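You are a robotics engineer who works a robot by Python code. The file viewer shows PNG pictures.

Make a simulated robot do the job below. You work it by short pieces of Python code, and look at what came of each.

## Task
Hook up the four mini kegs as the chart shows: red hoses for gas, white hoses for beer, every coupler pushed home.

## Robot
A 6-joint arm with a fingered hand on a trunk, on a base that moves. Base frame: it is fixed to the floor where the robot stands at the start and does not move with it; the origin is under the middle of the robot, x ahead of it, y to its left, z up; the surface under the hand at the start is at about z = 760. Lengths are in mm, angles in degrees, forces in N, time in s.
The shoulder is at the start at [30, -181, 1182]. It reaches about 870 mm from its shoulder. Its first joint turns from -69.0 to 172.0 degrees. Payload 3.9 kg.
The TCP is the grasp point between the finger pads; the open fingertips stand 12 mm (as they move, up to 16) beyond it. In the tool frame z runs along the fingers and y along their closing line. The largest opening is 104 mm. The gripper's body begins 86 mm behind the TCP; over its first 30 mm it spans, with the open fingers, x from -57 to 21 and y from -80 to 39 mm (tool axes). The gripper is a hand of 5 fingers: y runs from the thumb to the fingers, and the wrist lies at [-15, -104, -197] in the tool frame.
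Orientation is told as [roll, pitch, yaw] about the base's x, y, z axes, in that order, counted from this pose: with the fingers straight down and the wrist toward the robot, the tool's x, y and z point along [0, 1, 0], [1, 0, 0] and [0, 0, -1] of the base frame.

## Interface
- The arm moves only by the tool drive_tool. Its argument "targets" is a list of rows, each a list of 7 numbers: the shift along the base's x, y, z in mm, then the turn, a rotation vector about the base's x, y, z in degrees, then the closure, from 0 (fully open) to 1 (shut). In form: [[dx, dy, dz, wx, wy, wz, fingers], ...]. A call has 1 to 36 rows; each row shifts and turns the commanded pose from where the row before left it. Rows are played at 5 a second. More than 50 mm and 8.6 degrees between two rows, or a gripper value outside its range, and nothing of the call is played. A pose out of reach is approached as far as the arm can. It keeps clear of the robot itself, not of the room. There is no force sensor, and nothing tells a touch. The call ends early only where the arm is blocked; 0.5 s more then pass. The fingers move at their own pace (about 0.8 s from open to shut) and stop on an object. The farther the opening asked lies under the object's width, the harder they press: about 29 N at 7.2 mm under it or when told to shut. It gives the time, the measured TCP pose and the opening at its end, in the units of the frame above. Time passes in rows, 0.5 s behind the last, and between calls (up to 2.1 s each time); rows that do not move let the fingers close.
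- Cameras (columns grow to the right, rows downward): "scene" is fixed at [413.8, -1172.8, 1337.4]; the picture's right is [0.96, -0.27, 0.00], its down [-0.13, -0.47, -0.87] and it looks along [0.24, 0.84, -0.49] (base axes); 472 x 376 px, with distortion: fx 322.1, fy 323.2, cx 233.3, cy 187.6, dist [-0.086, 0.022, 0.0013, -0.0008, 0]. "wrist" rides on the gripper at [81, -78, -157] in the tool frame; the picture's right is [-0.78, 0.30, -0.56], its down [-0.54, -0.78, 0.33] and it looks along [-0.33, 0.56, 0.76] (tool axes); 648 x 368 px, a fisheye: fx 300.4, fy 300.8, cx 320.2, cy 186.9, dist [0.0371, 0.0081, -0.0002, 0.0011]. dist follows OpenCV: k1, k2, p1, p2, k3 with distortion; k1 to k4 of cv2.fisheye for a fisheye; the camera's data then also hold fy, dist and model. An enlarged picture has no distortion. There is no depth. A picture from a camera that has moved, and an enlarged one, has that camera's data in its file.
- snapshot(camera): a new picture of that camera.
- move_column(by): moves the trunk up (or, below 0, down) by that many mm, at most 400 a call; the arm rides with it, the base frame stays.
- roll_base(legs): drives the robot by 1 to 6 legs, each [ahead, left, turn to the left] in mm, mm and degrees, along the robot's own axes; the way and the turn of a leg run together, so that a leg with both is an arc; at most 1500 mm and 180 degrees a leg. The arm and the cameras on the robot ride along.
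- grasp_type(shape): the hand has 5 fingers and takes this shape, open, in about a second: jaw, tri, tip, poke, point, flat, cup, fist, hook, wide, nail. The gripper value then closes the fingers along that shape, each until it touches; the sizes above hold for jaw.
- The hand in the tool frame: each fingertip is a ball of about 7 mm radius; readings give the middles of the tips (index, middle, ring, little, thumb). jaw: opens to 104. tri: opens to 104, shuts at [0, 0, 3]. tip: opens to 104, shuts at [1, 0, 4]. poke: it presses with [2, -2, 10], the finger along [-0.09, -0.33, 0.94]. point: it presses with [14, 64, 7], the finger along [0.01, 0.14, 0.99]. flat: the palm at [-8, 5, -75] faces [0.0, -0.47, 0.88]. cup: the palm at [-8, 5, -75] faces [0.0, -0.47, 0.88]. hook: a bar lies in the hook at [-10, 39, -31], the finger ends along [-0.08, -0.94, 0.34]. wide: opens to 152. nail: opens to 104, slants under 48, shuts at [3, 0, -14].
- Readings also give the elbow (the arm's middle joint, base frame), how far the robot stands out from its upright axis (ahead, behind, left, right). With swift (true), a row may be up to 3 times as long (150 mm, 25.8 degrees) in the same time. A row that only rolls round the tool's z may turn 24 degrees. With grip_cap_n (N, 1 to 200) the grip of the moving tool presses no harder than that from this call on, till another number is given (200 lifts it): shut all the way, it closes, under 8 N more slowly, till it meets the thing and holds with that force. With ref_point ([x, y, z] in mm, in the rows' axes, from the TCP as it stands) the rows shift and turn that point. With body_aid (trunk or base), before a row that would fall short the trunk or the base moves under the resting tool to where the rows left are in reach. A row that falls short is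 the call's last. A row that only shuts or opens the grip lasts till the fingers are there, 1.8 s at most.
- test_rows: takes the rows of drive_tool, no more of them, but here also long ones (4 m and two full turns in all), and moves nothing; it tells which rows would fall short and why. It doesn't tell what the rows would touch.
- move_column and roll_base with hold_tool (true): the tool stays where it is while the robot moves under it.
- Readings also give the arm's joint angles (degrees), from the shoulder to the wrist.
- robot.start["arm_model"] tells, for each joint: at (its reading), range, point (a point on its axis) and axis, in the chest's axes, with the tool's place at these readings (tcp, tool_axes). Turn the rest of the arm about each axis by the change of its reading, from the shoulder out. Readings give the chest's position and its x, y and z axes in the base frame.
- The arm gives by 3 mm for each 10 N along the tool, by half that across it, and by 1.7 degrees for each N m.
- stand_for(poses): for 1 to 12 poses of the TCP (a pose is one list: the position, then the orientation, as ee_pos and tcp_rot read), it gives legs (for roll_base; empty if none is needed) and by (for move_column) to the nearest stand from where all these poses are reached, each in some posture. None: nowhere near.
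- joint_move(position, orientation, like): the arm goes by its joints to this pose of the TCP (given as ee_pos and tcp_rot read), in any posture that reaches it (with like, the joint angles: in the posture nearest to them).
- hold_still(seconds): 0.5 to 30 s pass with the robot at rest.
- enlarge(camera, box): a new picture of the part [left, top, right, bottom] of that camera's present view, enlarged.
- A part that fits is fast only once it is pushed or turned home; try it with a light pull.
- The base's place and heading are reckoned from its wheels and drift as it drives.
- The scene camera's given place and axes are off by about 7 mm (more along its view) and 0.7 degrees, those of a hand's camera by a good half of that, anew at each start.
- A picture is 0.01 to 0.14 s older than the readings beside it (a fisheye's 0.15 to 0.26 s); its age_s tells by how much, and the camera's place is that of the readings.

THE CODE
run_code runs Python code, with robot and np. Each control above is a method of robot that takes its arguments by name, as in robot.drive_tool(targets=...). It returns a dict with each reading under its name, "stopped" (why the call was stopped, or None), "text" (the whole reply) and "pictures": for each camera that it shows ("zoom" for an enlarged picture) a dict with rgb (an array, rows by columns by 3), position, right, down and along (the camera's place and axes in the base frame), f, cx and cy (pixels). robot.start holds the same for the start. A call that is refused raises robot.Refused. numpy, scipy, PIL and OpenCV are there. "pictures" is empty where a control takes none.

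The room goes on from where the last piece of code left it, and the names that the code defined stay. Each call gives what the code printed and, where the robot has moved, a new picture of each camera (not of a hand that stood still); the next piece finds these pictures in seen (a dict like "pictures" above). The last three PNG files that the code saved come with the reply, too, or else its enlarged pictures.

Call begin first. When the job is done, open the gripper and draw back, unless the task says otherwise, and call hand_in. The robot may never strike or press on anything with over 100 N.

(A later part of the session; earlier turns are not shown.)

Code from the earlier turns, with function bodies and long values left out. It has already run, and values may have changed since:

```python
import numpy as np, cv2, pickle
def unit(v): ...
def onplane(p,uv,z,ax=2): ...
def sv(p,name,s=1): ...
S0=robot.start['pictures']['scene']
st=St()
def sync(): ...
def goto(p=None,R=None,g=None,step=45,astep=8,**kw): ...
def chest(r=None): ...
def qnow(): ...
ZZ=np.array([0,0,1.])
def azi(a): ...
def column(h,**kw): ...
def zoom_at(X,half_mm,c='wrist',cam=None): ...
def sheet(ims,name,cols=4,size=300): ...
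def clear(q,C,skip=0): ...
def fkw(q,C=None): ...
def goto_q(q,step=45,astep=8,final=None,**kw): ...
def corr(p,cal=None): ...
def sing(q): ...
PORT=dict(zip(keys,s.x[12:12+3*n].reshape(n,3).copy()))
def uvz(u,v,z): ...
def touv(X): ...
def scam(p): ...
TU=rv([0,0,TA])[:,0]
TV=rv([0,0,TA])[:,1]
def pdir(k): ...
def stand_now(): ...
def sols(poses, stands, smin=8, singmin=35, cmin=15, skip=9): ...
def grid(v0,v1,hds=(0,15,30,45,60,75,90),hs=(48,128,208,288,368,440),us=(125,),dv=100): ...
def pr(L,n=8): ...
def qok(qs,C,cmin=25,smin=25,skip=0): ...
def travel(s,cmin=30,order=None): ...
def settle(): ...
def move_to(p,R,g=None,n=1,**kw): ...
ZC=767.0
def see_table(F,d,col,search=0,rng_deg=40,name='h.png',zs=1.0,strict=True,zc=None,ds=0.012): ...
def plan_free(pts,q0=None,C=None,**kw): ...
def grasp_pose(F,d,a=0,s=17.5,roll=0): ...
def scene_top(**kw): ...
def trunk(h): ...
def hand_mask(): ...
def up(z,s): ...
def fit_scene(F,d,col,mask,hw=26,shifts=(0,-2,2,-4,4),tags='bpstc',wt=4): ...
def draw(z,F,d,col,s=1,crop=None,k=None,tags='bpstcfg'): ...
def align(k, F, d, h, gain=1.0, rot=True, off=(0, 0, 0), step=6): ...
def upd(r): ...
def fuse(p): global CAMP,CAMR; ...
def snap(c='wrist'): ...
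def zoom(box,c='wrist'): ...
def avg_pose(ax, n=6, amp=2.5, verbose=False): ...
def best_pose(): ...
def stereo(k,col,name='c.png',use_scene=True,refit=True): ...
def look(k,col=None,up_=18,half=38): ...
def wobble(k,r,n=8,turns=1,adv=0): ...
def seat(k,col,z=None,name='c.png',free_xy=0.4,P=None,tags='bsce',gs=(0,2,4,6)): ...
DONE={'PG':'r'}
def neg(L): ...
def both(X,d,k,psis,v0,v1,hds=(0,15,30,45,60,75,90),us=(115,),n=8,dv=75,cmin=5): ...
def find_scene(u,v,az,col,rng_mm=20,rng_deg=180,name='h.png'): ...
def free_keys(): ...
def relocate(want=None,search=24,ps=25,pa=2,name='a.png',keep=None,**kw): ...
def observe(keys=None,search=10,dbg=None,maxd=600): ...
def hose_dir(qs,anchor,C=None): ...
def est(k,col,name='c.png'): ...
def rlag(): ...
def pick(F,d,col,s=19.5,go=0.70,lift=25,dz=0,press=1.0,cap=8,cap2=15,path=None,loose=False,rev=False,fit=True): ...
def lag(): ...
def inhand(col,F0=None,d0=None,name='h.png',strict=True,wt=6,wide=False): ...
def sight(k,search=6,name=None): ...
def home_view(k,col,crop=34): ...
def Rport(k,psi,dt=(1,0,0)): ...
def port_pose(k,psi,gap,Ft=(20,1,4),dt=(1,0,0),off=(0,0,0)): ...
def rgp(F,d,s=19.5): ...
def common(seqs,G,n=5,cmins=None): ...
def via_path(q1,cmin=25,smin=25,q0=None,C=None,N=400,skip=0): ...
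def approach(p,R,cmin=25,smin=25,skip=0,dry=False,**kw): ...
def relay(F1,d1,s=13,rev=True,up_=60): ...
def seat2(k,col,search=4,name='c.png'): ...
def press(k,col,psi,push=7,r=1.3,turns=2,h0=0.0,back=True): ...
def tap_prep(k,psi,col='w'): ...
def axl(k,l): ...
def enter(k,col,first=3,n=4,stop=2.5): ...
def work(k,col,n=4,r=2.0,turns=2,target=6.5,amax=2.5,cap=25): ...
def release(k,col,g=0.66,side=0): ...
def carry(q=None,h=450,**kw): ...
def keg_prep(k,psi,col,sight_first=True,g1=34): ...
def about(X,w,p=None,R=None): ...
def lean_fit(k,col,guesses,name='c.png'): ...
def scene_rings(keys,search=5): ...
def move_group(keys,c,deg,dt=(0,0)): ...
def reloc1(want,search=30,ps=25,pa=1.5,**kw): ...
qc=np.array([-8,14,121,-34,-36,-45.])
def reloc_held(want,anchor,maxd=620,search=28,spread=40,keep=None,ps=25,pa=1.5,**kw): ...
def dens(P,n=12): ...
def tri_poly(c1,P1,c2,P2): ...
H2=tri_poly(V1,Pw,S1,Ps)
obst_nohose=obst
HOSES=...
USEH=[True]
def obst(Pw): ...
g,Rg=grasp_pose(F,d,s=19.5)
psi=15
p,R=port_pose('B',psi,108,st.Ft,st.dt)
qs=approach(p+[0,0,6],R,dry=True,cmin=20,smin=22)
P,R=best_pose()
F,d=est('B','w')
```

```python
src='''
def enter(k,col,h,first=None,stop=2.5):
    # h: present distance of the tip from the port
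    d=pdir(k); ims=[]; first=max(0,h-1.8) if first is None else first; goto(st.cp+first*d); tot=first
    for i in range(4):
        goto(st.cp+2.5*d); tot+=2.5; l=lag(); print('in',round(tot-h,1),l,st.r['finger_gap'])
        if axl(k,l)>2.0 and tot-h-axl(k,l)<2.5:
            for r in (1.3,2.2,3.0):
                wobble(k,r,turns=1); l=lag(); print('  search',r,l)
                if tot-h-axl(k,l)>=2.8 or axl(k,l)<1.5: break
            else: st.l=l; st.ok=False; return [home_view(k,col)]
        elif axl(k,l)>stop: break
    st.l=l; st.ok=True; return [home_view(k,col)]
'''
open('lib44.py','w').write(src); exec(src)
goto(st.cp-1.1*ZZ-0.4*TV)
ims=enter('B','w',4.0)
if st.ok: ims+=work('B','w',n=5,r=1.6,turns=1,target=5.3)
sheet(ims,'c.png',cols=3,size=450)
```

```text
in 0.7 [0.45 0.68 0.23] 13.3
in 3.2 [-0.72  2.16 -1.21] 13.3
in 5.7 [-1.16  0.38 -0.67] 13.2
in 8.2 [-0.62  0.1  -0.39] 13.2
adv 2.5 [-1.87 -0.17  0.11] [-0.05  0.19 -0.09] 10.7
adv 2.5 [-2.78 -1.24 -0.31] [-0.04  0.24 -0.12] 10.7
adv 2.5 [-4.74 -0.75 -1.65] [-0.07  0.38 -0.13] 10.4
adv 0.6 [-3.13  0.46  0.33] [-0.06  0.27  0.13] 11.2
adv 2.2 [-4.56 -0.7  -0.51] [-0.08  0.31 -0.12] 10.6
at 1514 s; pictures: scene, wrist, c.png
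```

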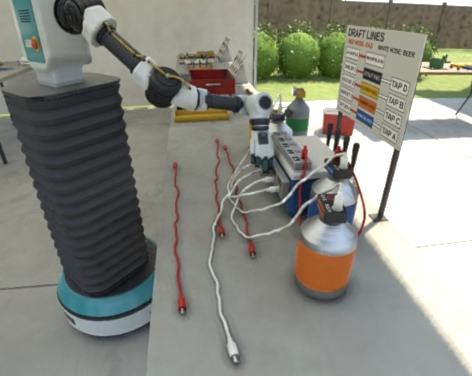

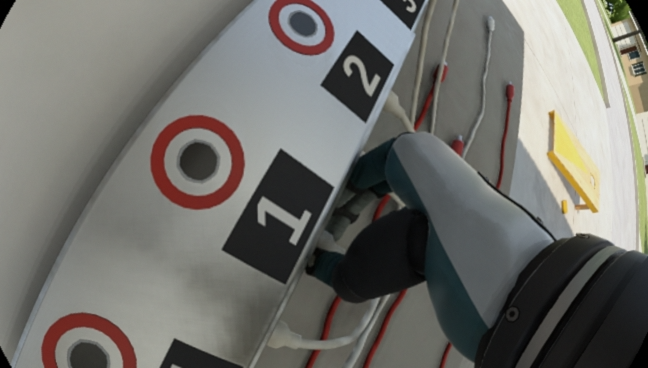

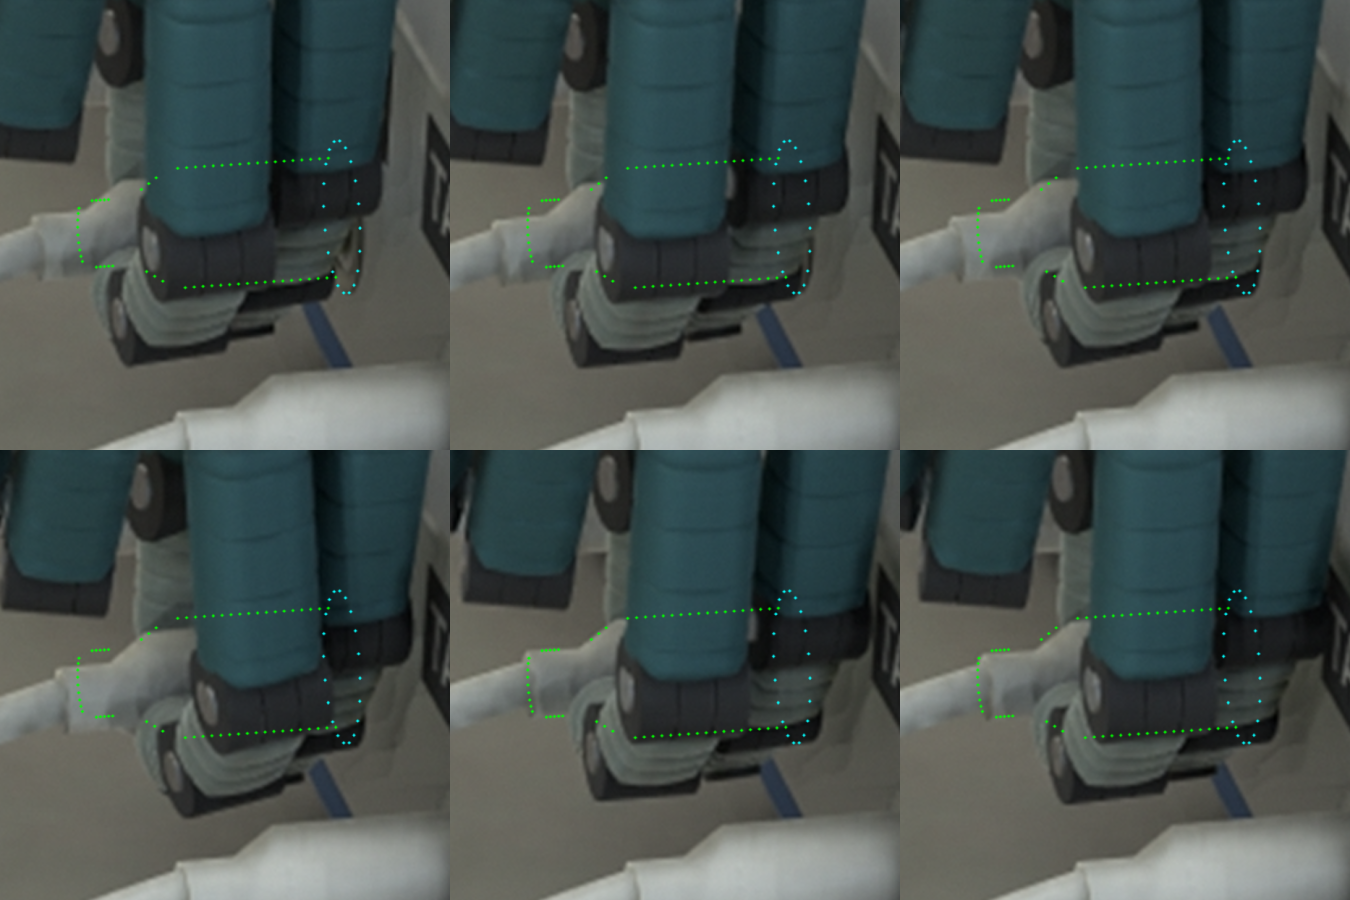

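```python
release('B','w'); r=seat('B','w')
DONE['B']='w'
X=touv(onplane(scam(S0),[234,352],ZC))
F,d=find_scene(X[0],X[1],-80,'w',rng_mm=15,rng_deg=40,name=None); Tn=touv(F+4*d); azn=np.degrees(np.arctan2(d@TV,d@TU))
g,Rg=grasp_pose(F,d,s=19.5)
G=grid(-1300,-500,us=(60,120),hds=(60,75,82,90,100),hs=(345,400,450),dv=50)
pr(neg(sols([(g+[0,0,100],Rg),(g,Rg)],G,cmin=0)),6)
```

```text
B face [ 0.35 -0.21 -0.36] lean [ 0.   -0.09  0.21] (60, 56, 0.064)
scene F [ 601.11 -755.2   767.  ] az -83 (84, 57, 0.003)
23 (120, -900, 82, 450) [ -19.   66.   93.  102.  -82. -111.] [  -5.   45.   72.   80.  -92. -122.] 42
22 (120, -1000, 90, 450) [  -8.   61.   82.   98.  -88. -108.] [   6.   43.   58.   77.  -93. -123.] 42
21 (120, -950, 90, 450) [ -27.   74.   89.  113.  -73. -113.] [  -8.   49.   69.   87.  -87. -121.] 42
21 (120, -1100, 100, 400) [  -7.   70.   75.  109.  -87. -107.] [  10.   51.   53.   85.  -93. -119.] 42
21 (60, -850, 82, 450) [ -26.   73.   82.  111.  -81. -125.] [  -4.   49.   59.   83.  -92. -135.] 42
21 (120, -1000, 90, 400) [ -16.   74.   89.  111.  -81. -106.] [  -2.   51.   72.   88.  -91. -114.] 42
at 1519 s; pictures: scene, wrist, c.png
```

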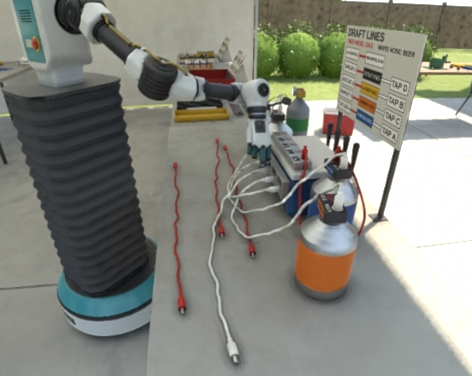

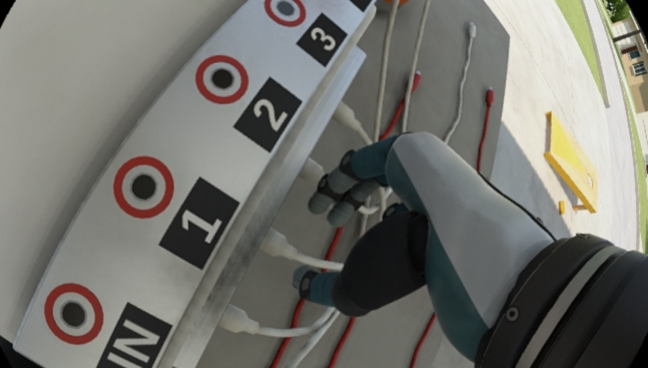

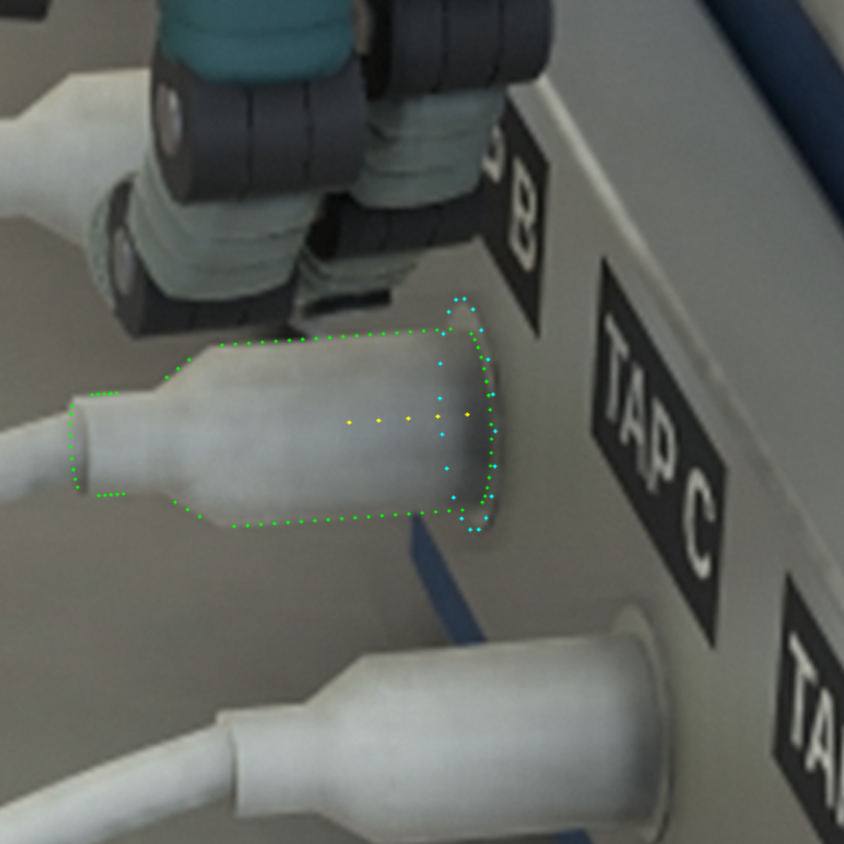

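```python
goto(st.cp-55*TU,step=20); print(qnow(),sing(qnow()))
carry()
travel((120,-950,85,450))
reloc1(['AG','M3'],search=32)
F=uvz(*Tn); d=azi(azn); g,Rg=grasp_pose(F,d,s=19.5); st.g=0.7
approach(g+[0,0,90],Rg,step=30,astep=7,cmin=30); settle()
F,d=see_table(F,d,'w',search=20,rng_deg=20,zs=0.4,strict=False)
pick(F,d,'w')
```

```text
[-36.8  79.7  91.5  62.9 -71.1 143.5] [15.99]
stand [ 105. -938.   84.  449.] turn_first 75
loc [['M2', 'M3']] shift [ -6.35 -20.46   0.  ] dyaw -1.61 maxres 1.1
table F [ 600.85 -759.38  768.04] az -83.5 dz -0.0 (108, 101, 0.028) score 0.86
table F [ 600.81 -758.39  767.38] az -83.5 dz -0.01 (108, 98, 0.007) score 0.0
down [-0.49  0.18  0.47]
closed 18.5 [-0.64  1.19 -1.6 ]
inhand F [20.6   2.05  4.09] tip [34.1   2.15  4.03] tilt -0.3 yaw 0.4 (79, 69, 0.017) gap 15.2
[[8.0, 14.4, 2.8], [-8.0, 14.6, 3.2], [-24.6, -3.9, -64.0], [-36.9, -6.6, -70.9], [0.2, -11.9, 2.1]]
at 1556 s; pictures: scene, wrist, a.png, h.png
```

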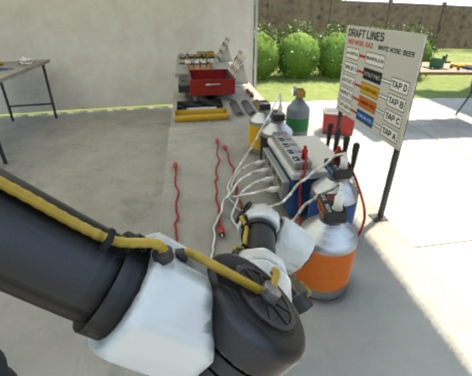

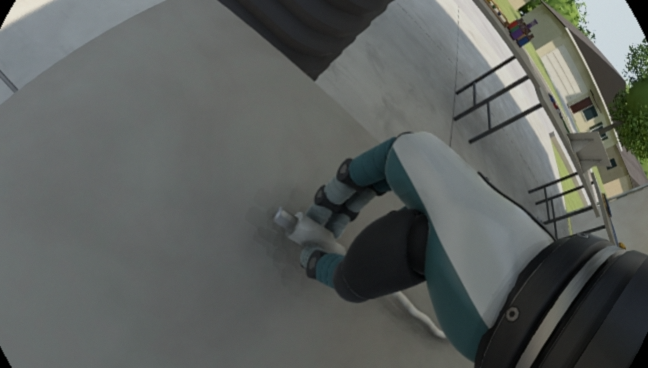

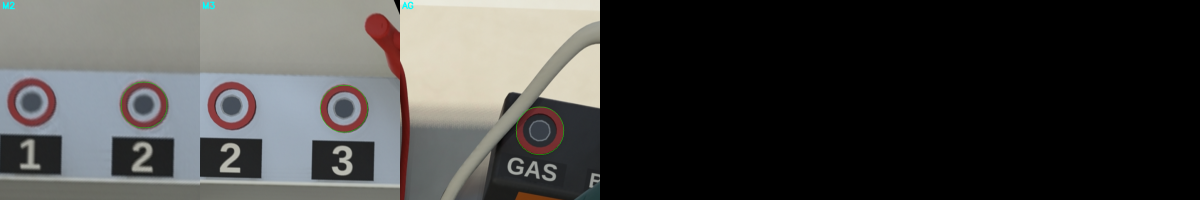

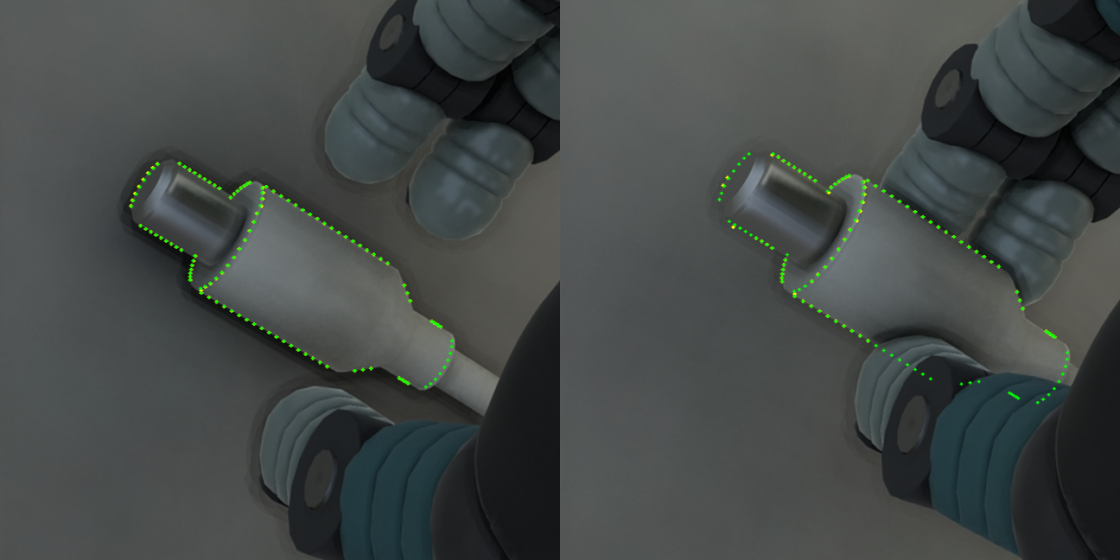

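```python
goto(st.cp+35*ZZ+30*TV,step=12)
qs=plan_free([(580,-640,890)])
print(touv(fkw(qc)[0]),qok([qnow(),qs[0],qc],chest()))
hose_dir([qnow(),qs[0],qc],(650,-200,790))
assert qok([qnow(),qs[0],qc],chest())[0]>25
sync(); goto_q(qs[0],step=15,astep=4); sync(); goto_q(qc,step=20,astep=4)
travel((115,-170,72,448),order='move_first')
print(touv(st.p),st.r['finger_gap']); im=inhand('w',strict=False)
reloc_held(['LB','LG','SG'],(771,-137,842))
```

```text
[   2.   52.   85.   91.  -93. -110.] [ 580. -640.  890.] pin [ 0.2 -1.  -0.2] [ 72.  88. 282.]
[ 536.79 -500.4  1128.41] (np.float64(65.27280482593335), np.float64(70.44565768666179), np.float64(66.26965563150176))
[ 595. -708.  834.] down [-0. -0.  1.] anchor [-1.  -0.2  0.1] 513
[ 591. -690.  847.] down [ 0. -0.  1.] anchor [-1.  -0.2  0.1] 497
[ 588. -672.  861.] down [ 0.1 -0.   1. ] anchor [-0.9 -0.3  0.2] 482
[ 584. -656.  875.] down [ 0.1 -0.   1. ] anchor [-0.9 -0.3  0.3] 468
[ 580. -640.  890.] down [ 0.2 -0.   1. ] anchor [-0.9 -0.3  0.4] 457
[ 580. -640.  890.] down [ 0.2 -0.   1. ] anchor [-0.9 -0.3  0.4] 457
[ 596. -590.  861.] down [0.2 0.3 0.9] anchor [-0.9  0.   0.4] 400
[ 598. -531.  900.] down [0.6 0.5 0.7] anchor [-0.6  0.5  0.6] 353
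[ 579. -494.  999.] down [0.9 0.3 0.4] anchor [0.1 0.7 0.7] 368
[ 537. -500. 1128.] down [1. 0. 0.] anchor [0.7 0.5 0.6] 466
stand [ 104. -174.   74.  449.] move_first 203
[ 601.85  172.02 1124.6 ] 15.0
inhand F [21.55  4.43  4.76] tip [34.99  5.79  4.73] tilt -0.1 yaw 5.8 (91, 83, 0.038) gap 15.0
view [ 724.  169. 1224.] [ 17.  20.  -6.  15. -24. -27.]
loc [['LG', 'LB', 'SG']] shift [-0.24  6.3   0.  ] dyaw 0.59 maxres 0.4
at 1575 s; pictures: scene, wrist, h.png, a.png
```

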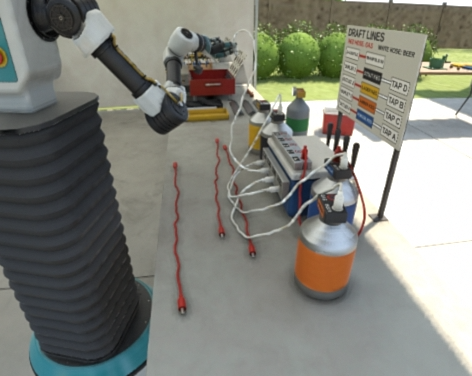

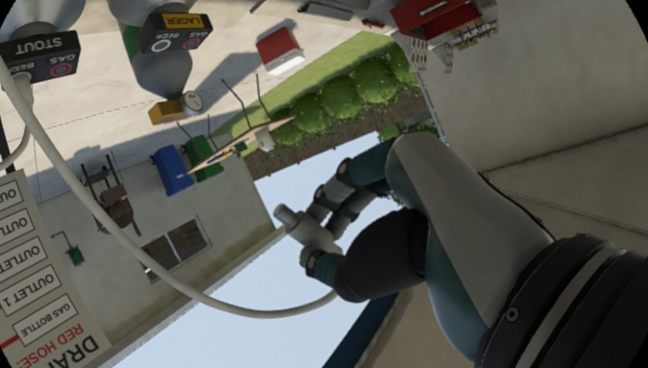

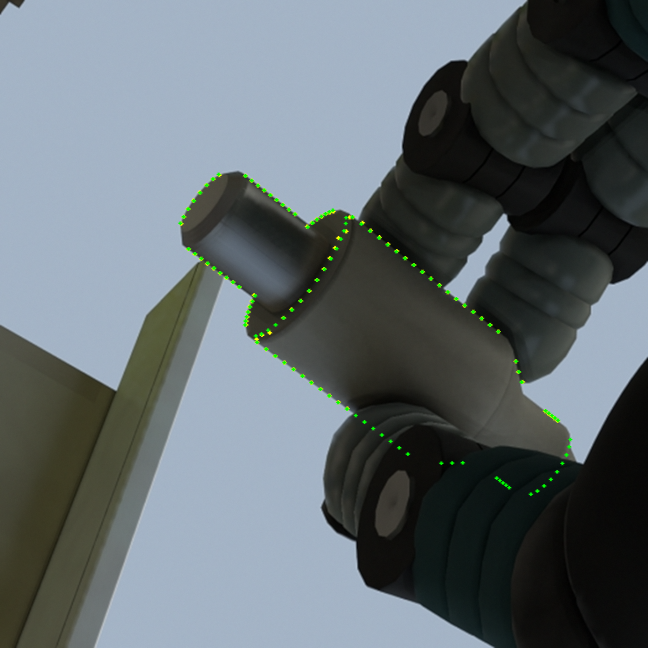

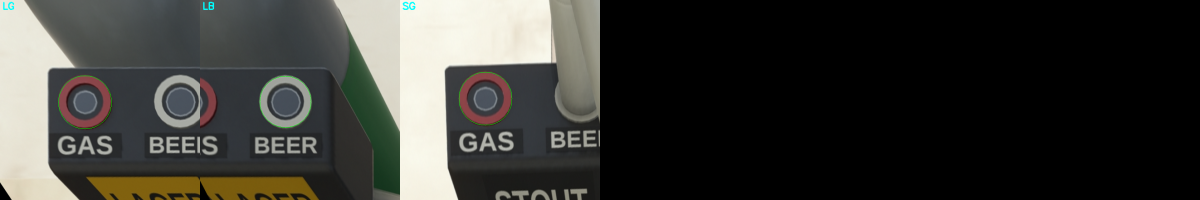

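```python
psi=-10
p,R=port_pose('LB',psi,140,st.Ft,st.dt)
approach(p-130*TU+20*TV,R,step=18,astep=4)
trunk(250)
move_to(p-55*TU,R,step=12); settle(); print(st.r['finger_gap'],qnow())
F,d=keg_prep('LB',psi,'w')
```

```text
15.3 [ 45.3  31.2  97.1 -23.6 -66.3 -57.5]
LB ring at [-2.47 -0.73  0.  ] across ray [-0.28 -0.19 -0.85] rad 11.37 rms 0.02 90 0.9
loc [['LG', 'LB', 'SG'], ['LB']] shift [-0.46 -0.09  0.  ] dyaw 0.0 maxres 1.3
inhand F [20.11  3.11  3.79] tip [33.56  3.62  2.73] tilt -4.5 yaw 2.2 (87, 76, 0.035) gap 15.3
inhand F [20.37  2.32  4.8 ] tip [33.85  2.74  4.35] tilt -1.9 yaw 1.8 (92, 79, 0.042) gap 14.0
scene fit (66, 39, 0.109) views 59 depth change -1.8 scene lateral 1.46
  tip [-0.08 -1.86 21.29] face [-0.75 -1.66 34.47] axis off [-0.87 -2.94  0.  ] Ft [20.96  1.55  3.28] dt [ 1.    0.04 -0.02]
inhand F [20.54  2.09  4.3 ] tip [34.02  2.53  3.81] tilt -2.1 yaw 1.8 (93, 79, 0.045) gap 14.0
scene fit (64, 46, 0.092) views 58 depth change -0.7 scene lateral 0.54
  tip [ 0.31 -0.01 11.24] face [ 0.45  0.   24.44] axis off [-0.06  0.63  0.  ] Ft [20.76  1.8   3.73] dt [ 1.    0.03 -0.03]
model tip [ 0.06 -0.    2.8 ] scene tip [ 1.18 -0.    3.8 ] (66, 41, 0.081) lag [ 1.66 -0.01  0.88]
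at 1598 s; pictures: scene, wrist, c1.png, c.png
```

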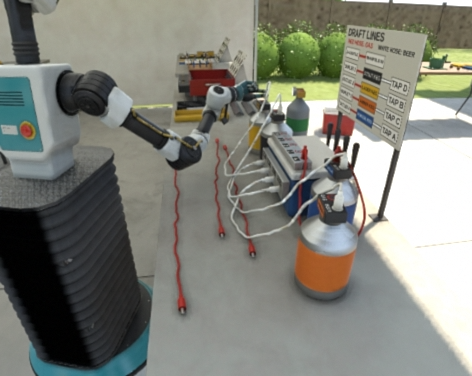

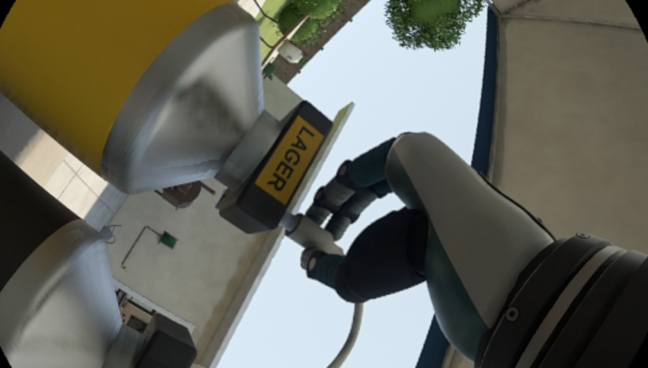

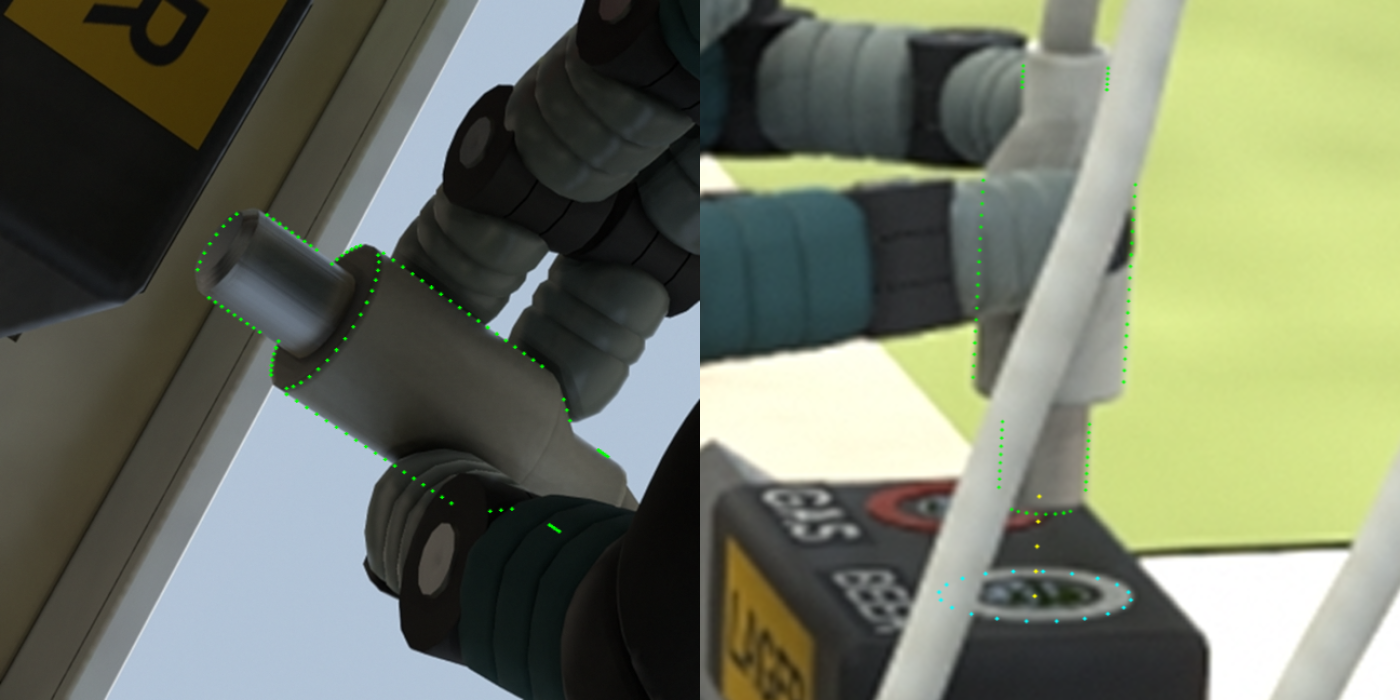

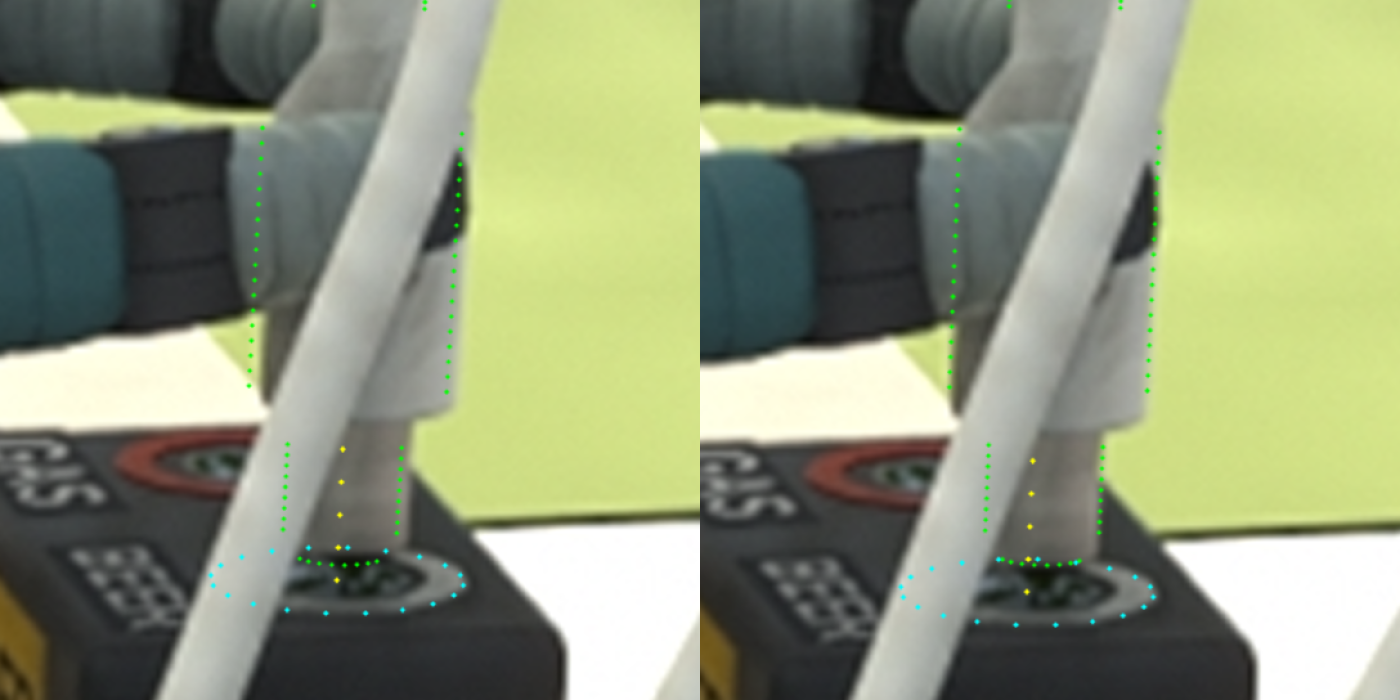

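```python
goto(st.cp-0.8*TU)
ims=enter('LB','w',3.3)
if st.ok: ims+=work('LB','w',n=8,r=1.7,turns=1,target=6.3)
sheet(ims,'c.png',cols=5,size=320)
```

```text
in 0.7 [ 0.58 -1.2   0.31] 14.8
in 3.2 [0.93 0.13 0.62] 14.7
in 5.7 [-0.07  0.18  1.75] 14.6
in 8.2 [1.3  0.   1.82] 14.0
adv 2.5 [-0.04 -0.29  1.95] [ 0.16 -0.21 -0.01] 13.1
adv 2.5 [0.34 0.14 4.16] [ 0.3  -0.22  0.07] 12.5
adv 2.1 [-0.54 -0.08  5.45] [ 0.24 -0.33  0.05] 11.8
adv 0.9 [0.21 0.94 4.38] [ 0.12 -0.35 -0.04] 11.6
adv 1.9 [0.46 0.15 5.68] [ 0.19 -0.42 -0.01] 11.9
adv 0.6 [ 0.38 -0.06  4.94] [ 0.15 -0.31 -0.06] 11.8
adv 1.4 [-0.28 -0.19  5.53] [ 0.27 -0.52  0.11] 11.3
adv 0.8 [0.37 0.35 6.37] [ 0.32 -0.45  0.05] 11.3
at 1622 s; pictures: scene, wrist, c.png
```

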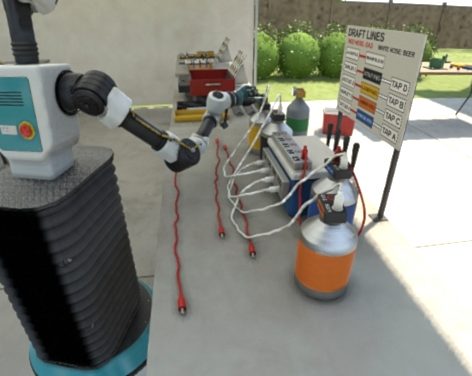

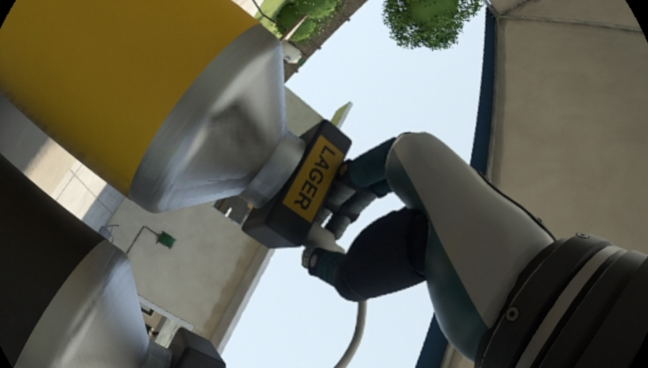

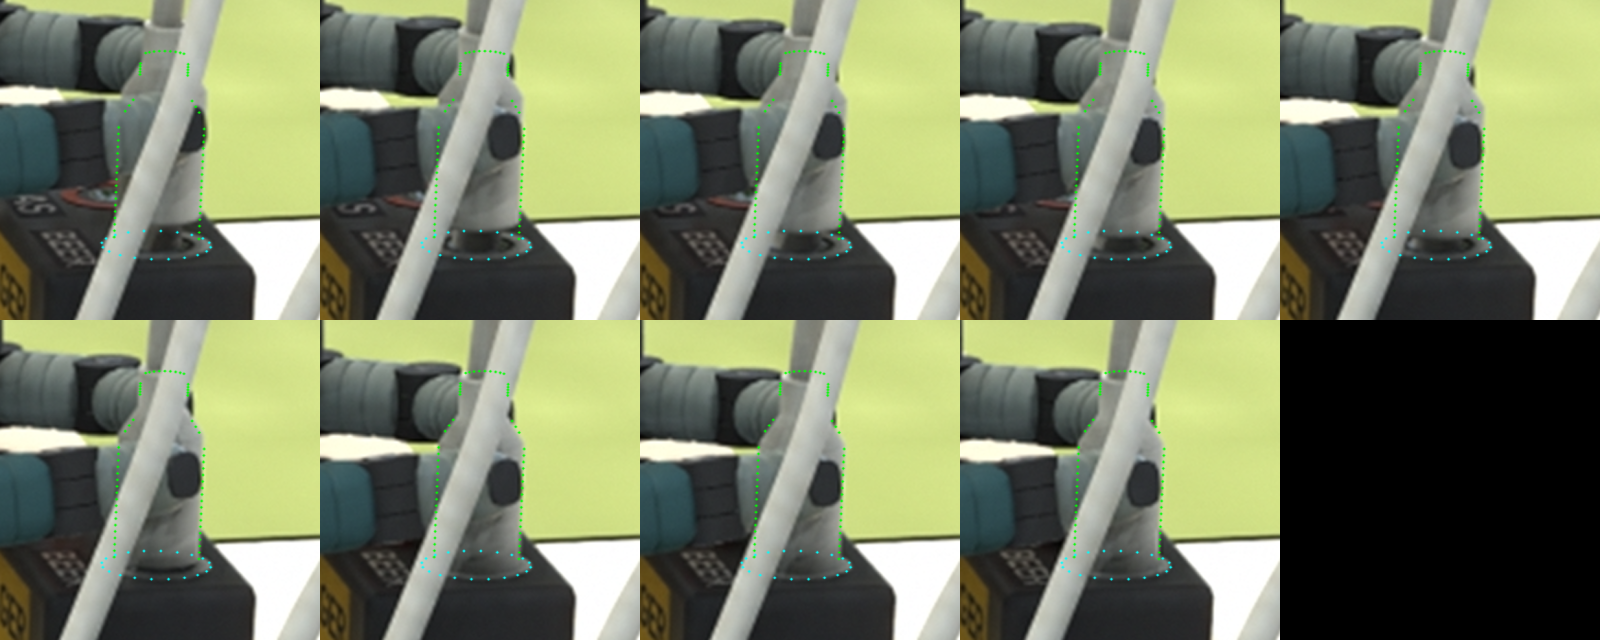

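```python
release('LB','w',g=0.68); X=seat2('LB','w'); DONE['LB']='w'
goto(st.cp-50*st.R[:,2]+10*ZZ+20*TV,step=20); settle()
c=corr(snap()); sv(zoom_at(PORT['LB']+15*ZZ,45,cam=c),'c1.png')
```

```text
ring [-0.23  1.35  0.  ] 41 0.049
LB face [ 0.1  -0.02  0.25] lean [0.3  0.67 0.  ] (55, 47, 0.05)
at 1630 s; pictures: scene, wrist, c.png, c1.png
```

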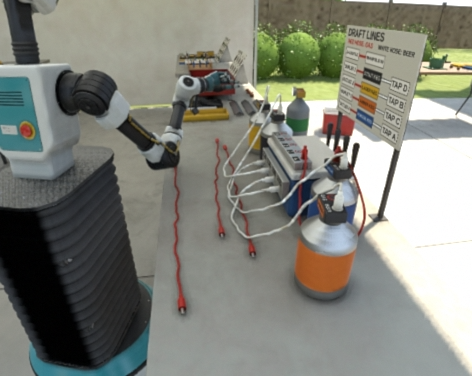

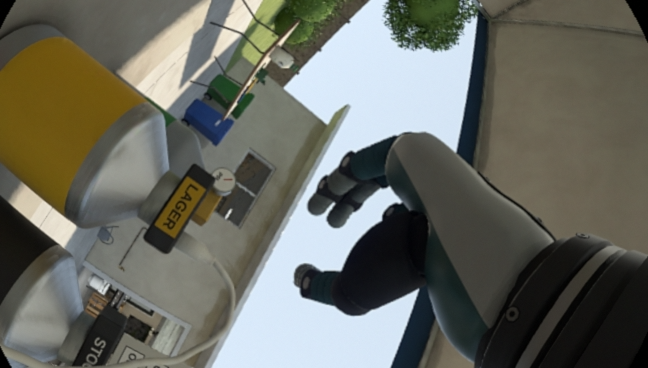

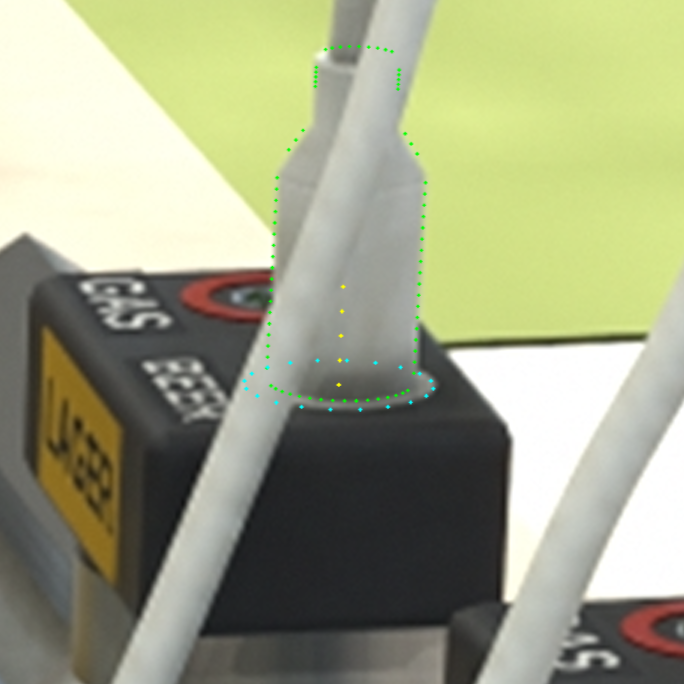

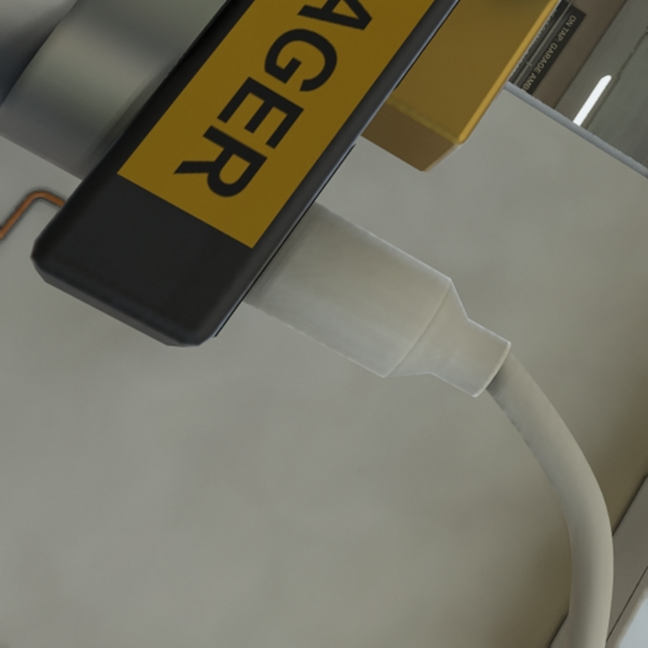

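```python
HOSES['w1']=HOSES['w2']+[-19,153,0]
carry()
travel((115,430,30,450))
relocate(['LG','SG','IN','M2'],search=30,zmin=1080,name=None,dmax=520)
V1=corr(snap()); sv(V1,'c1.png',2)
S1=scam(zoom([205,70,325,230],'scene')); sv(S1,'c.png',2)
im=scene_top(v0=-750,v1=500)
```

```text
stand [125. 440.  30. 450.] move_first 96
loc [['bot', 'LG', 'SG', 'IN', 'M1']] shift [10.18 23.95  0.  ] dyaw 0.62 maxres 1.4
at 1647 s; pictures: scene, wrist, c1.png, c.png, t.png
```

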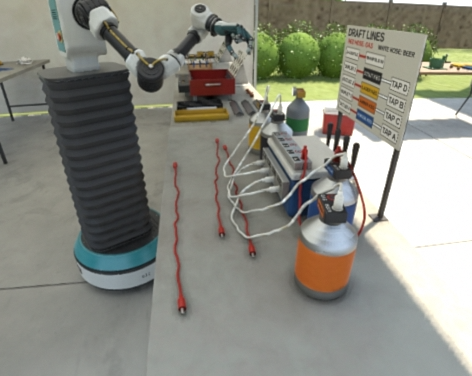

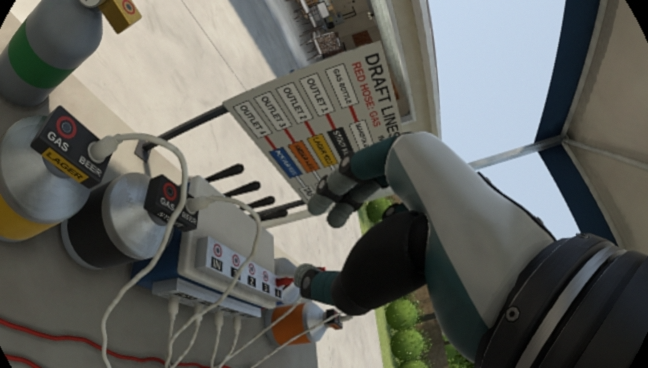

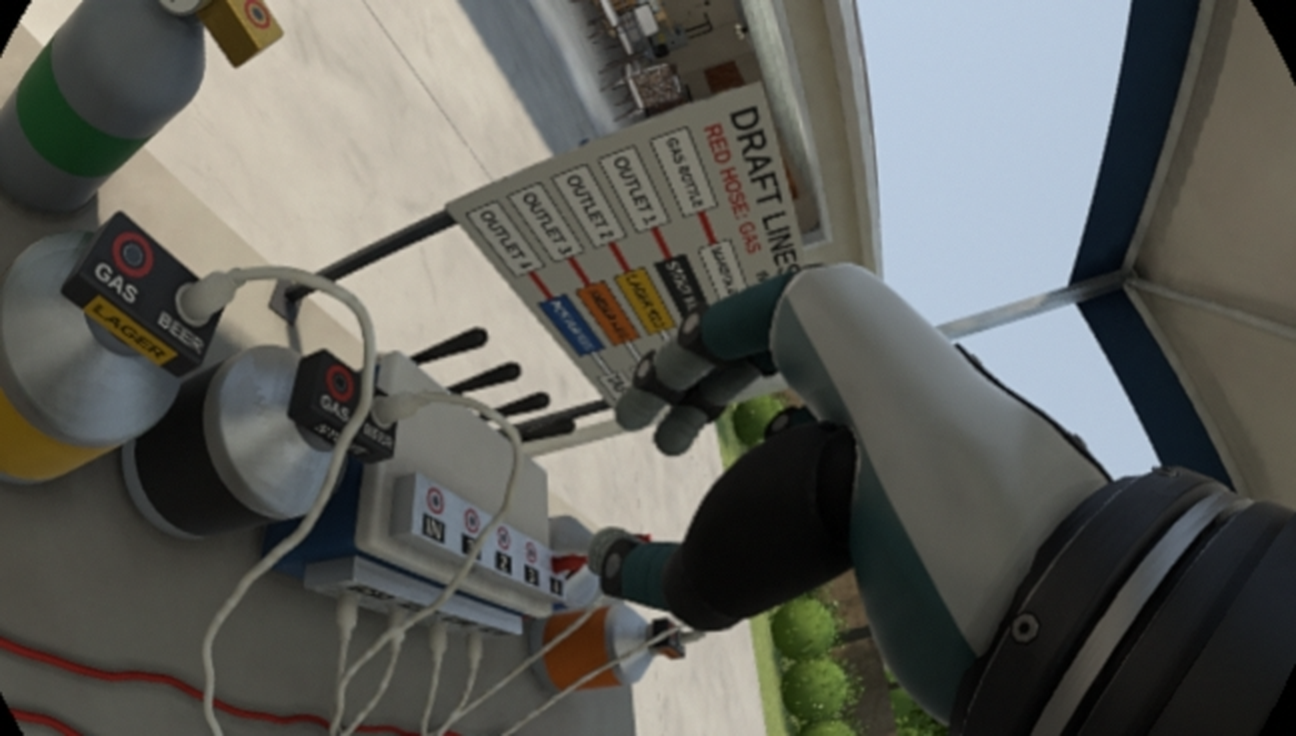

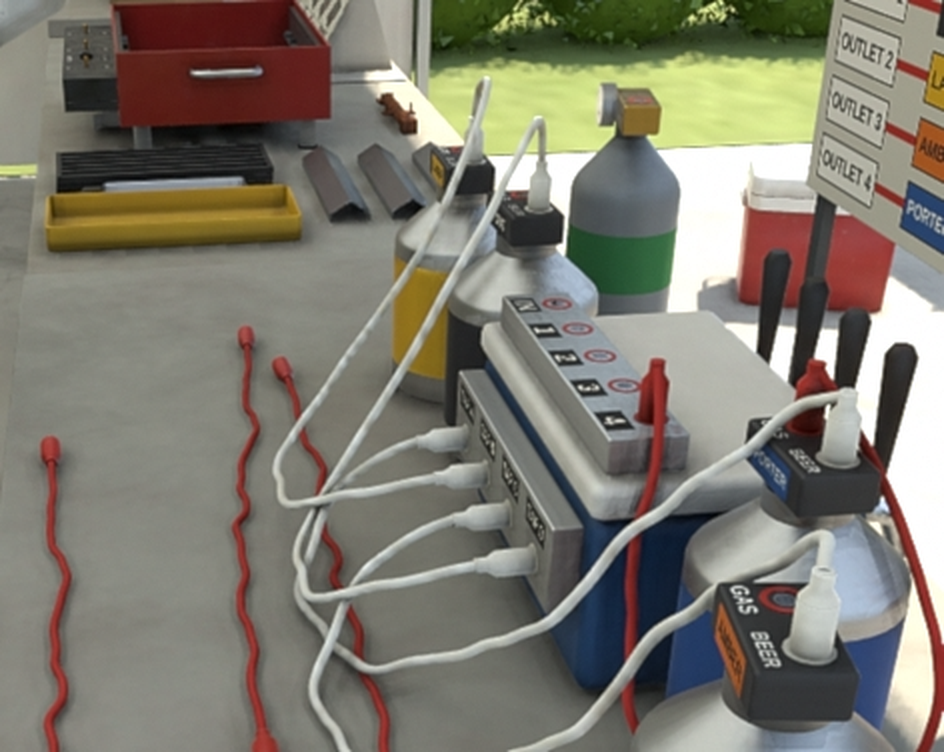

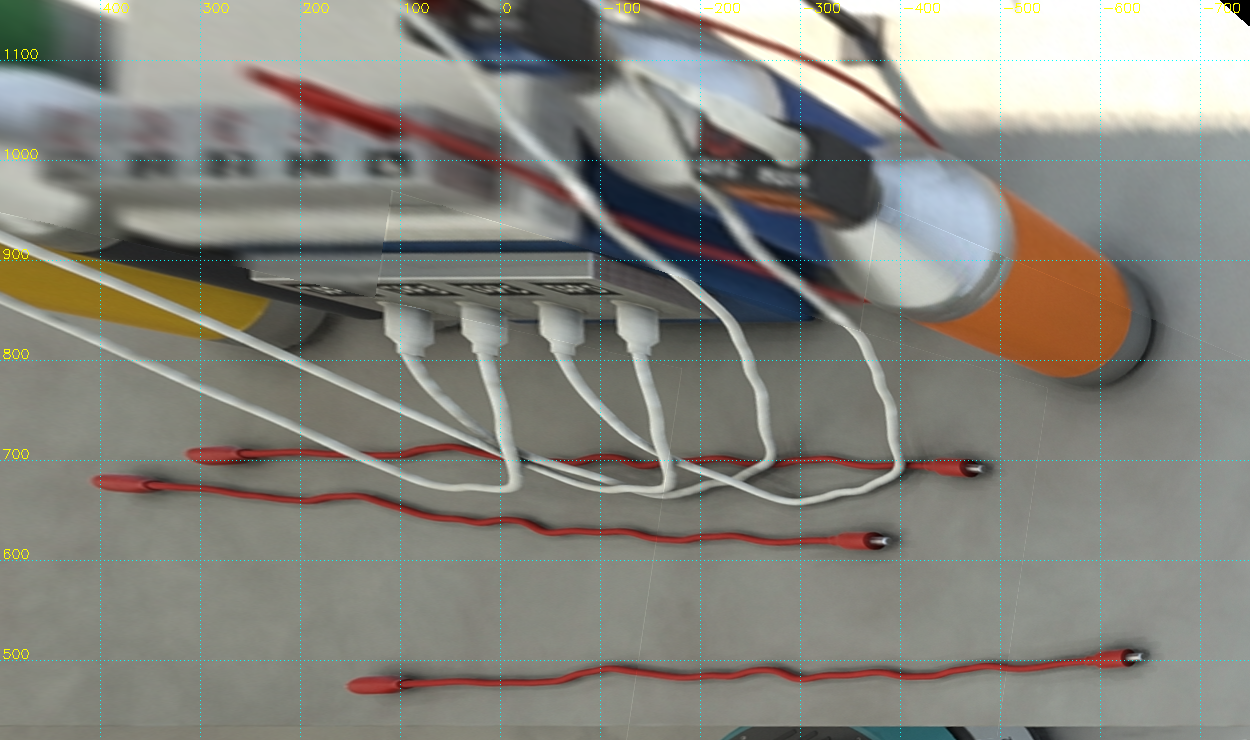

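```python
h=lambda P:(np.array(P,float)+.5)/2-.5
H1=tri_poly(V1,h([(300,278),(345,300),(368,335),(368,390),(350,435),(325,495),(295,540),(245,585),(212,635),(208,700)]),S1,h([(486,78),(478,120),(460,170),(430,235),(390,300),(350,360),(310,410),(283,452),(278,490)])); print(H1.round(0))
H2=tri_poly(V1,h([(460,402),(505,425),(517,460),(503,510),(470,565),(435,605),(390,635),(350,670)]),S1,h([(540,118),(520,150),(490,220),(455,280),(420,345),(380,410),(340,470),(310,520)])); print(H2.round(0))
F,d=uvz(676,372,ZC),azi(85); g,Rg=grasp_pose(F,d,s=19.5); st.g=0.7
pr(neg(sols([(g+[0,0,80],Rg),(g,Rg)],[stand_now()],cmin=0,smin=0)))
column(400)
approach(g+[0,0,70],Rg,step=30,astep=6); settle()
F,d=see_table(F,d,'r',search=20,rng_deg=15,zs=0.4,strict=False)
pick(F,d,'r',lift=35)
G=grid(-800,200,us=(115,),hds=(0,15,30,45,60,75),hs=(168,208,248,288),dv=75)
for psi in (-25,-10,5): pr(neg(sols([port_pose('M3',psi,gp) for gp in (0,60,140)],G,cmin=0)),3); print()
```

```text
[[ 876.  187. 1052.    0.]
 [ 872.  166. 1066.    1.]
 [ 866.  146. 1064.    1.]
 [ 855.  119. 1042.    1.]
 [ 842.  104. 1018.    0.]
 [ 821.   85.  981.    0.]
 [ 800.   76.  948.    1.]
 [ 774.   77.  902.    1.]
 [ 744.   71.  860.    0.]
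 [ 702.   44.  823.    0.]]
[[ 885.   50. 1053.    1.]
 [ 880.   19. 1067.    0.]
 [ 866.   -5. 1062.    1.]
 [ 844.  -30. 1036.    1.]
 [ 816.  -52.  993.    1.]
 [ 791.  -61.  953.    0.]
 [ 770.  -59.  909.    0.]
 [ 744.  -60.  865.    1.]]
12 (121, 425, 29, 450) [  2.   9.  95. -13. -67.  39.] [  2.   7.  79. -18. -52.  43.] 42
table F [675.65 371.59 766.48] az 85.7 dz -0.02 (108, 95, 0.033) score 0.91
table F [676.05 371.71 766.85] az 85.6 dz -0.02 (107, 89, 0.027) score 0.0
down [0.05 1.3  0.52]
closed 15.9 [ 1.19 -0.03  0.3 ]
inhand F [17.59  2.1   5.87] tip [31.09  2.39  5.89] tilt 0.1 yaw 1.2 (90, 72, 0.055) gap 14.0
[[8.6, 14.5, 3.4], [-8.5, 14.1, 4.1], [-25.2, -4.0, -65.2], [-37.8, -4.4, -70.8], [1.4, -13.2, 1.9]]
44 (115, -575, 75, 168) [ 38.  39.  86. -40. -63. -25.] [ 58.  39.  88. -32. -69. -47.] 9
41 (115, -575, 75, 208) [ 34.  36.  79. -46. -58. -19.] [ 50.  37.  85. -36. -66. -41.] 16
39 (115, -500, 75, 288) [ 13.  40.  79. -50. -56.  -1.] [ 21.  49.  93. -32. -66. -20.] 16

40 (115, -650, 75, 168) [ 42.  36.  82. -33. -48. -32.] [ 61.  35.  84. -22. -58. -54.] 10
40 (115, -575, 75, 248) [ 19.  42.  82. -42. -43. -10.] [ 31.  48.  93. -21. -55. -33.] 26
38 (115, -650, 75, 208) [ 38.  33.  74. -42. -42. -24.] [ 54.  34.  81. -26. -53. -48.] 26

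36 (115, -725, 75, 168) [ 49.  33.  75. -20. -33. -46.] [ 66.  33.  78.  -7. -48. -66.] 21
34 (115, -50, 15, 168) [  37.   45.  104.   77.  -37. -111.] [ 56.  44. 104.  70. -53. -99.] 30
34 (115, -650, 75, 168) [ 31.  48.  90. -16. -37. -31.] [ 52.  48.  94.   2. -53. -56.] 29
at 1663 s; pictures: scene, wrist, h.png
```

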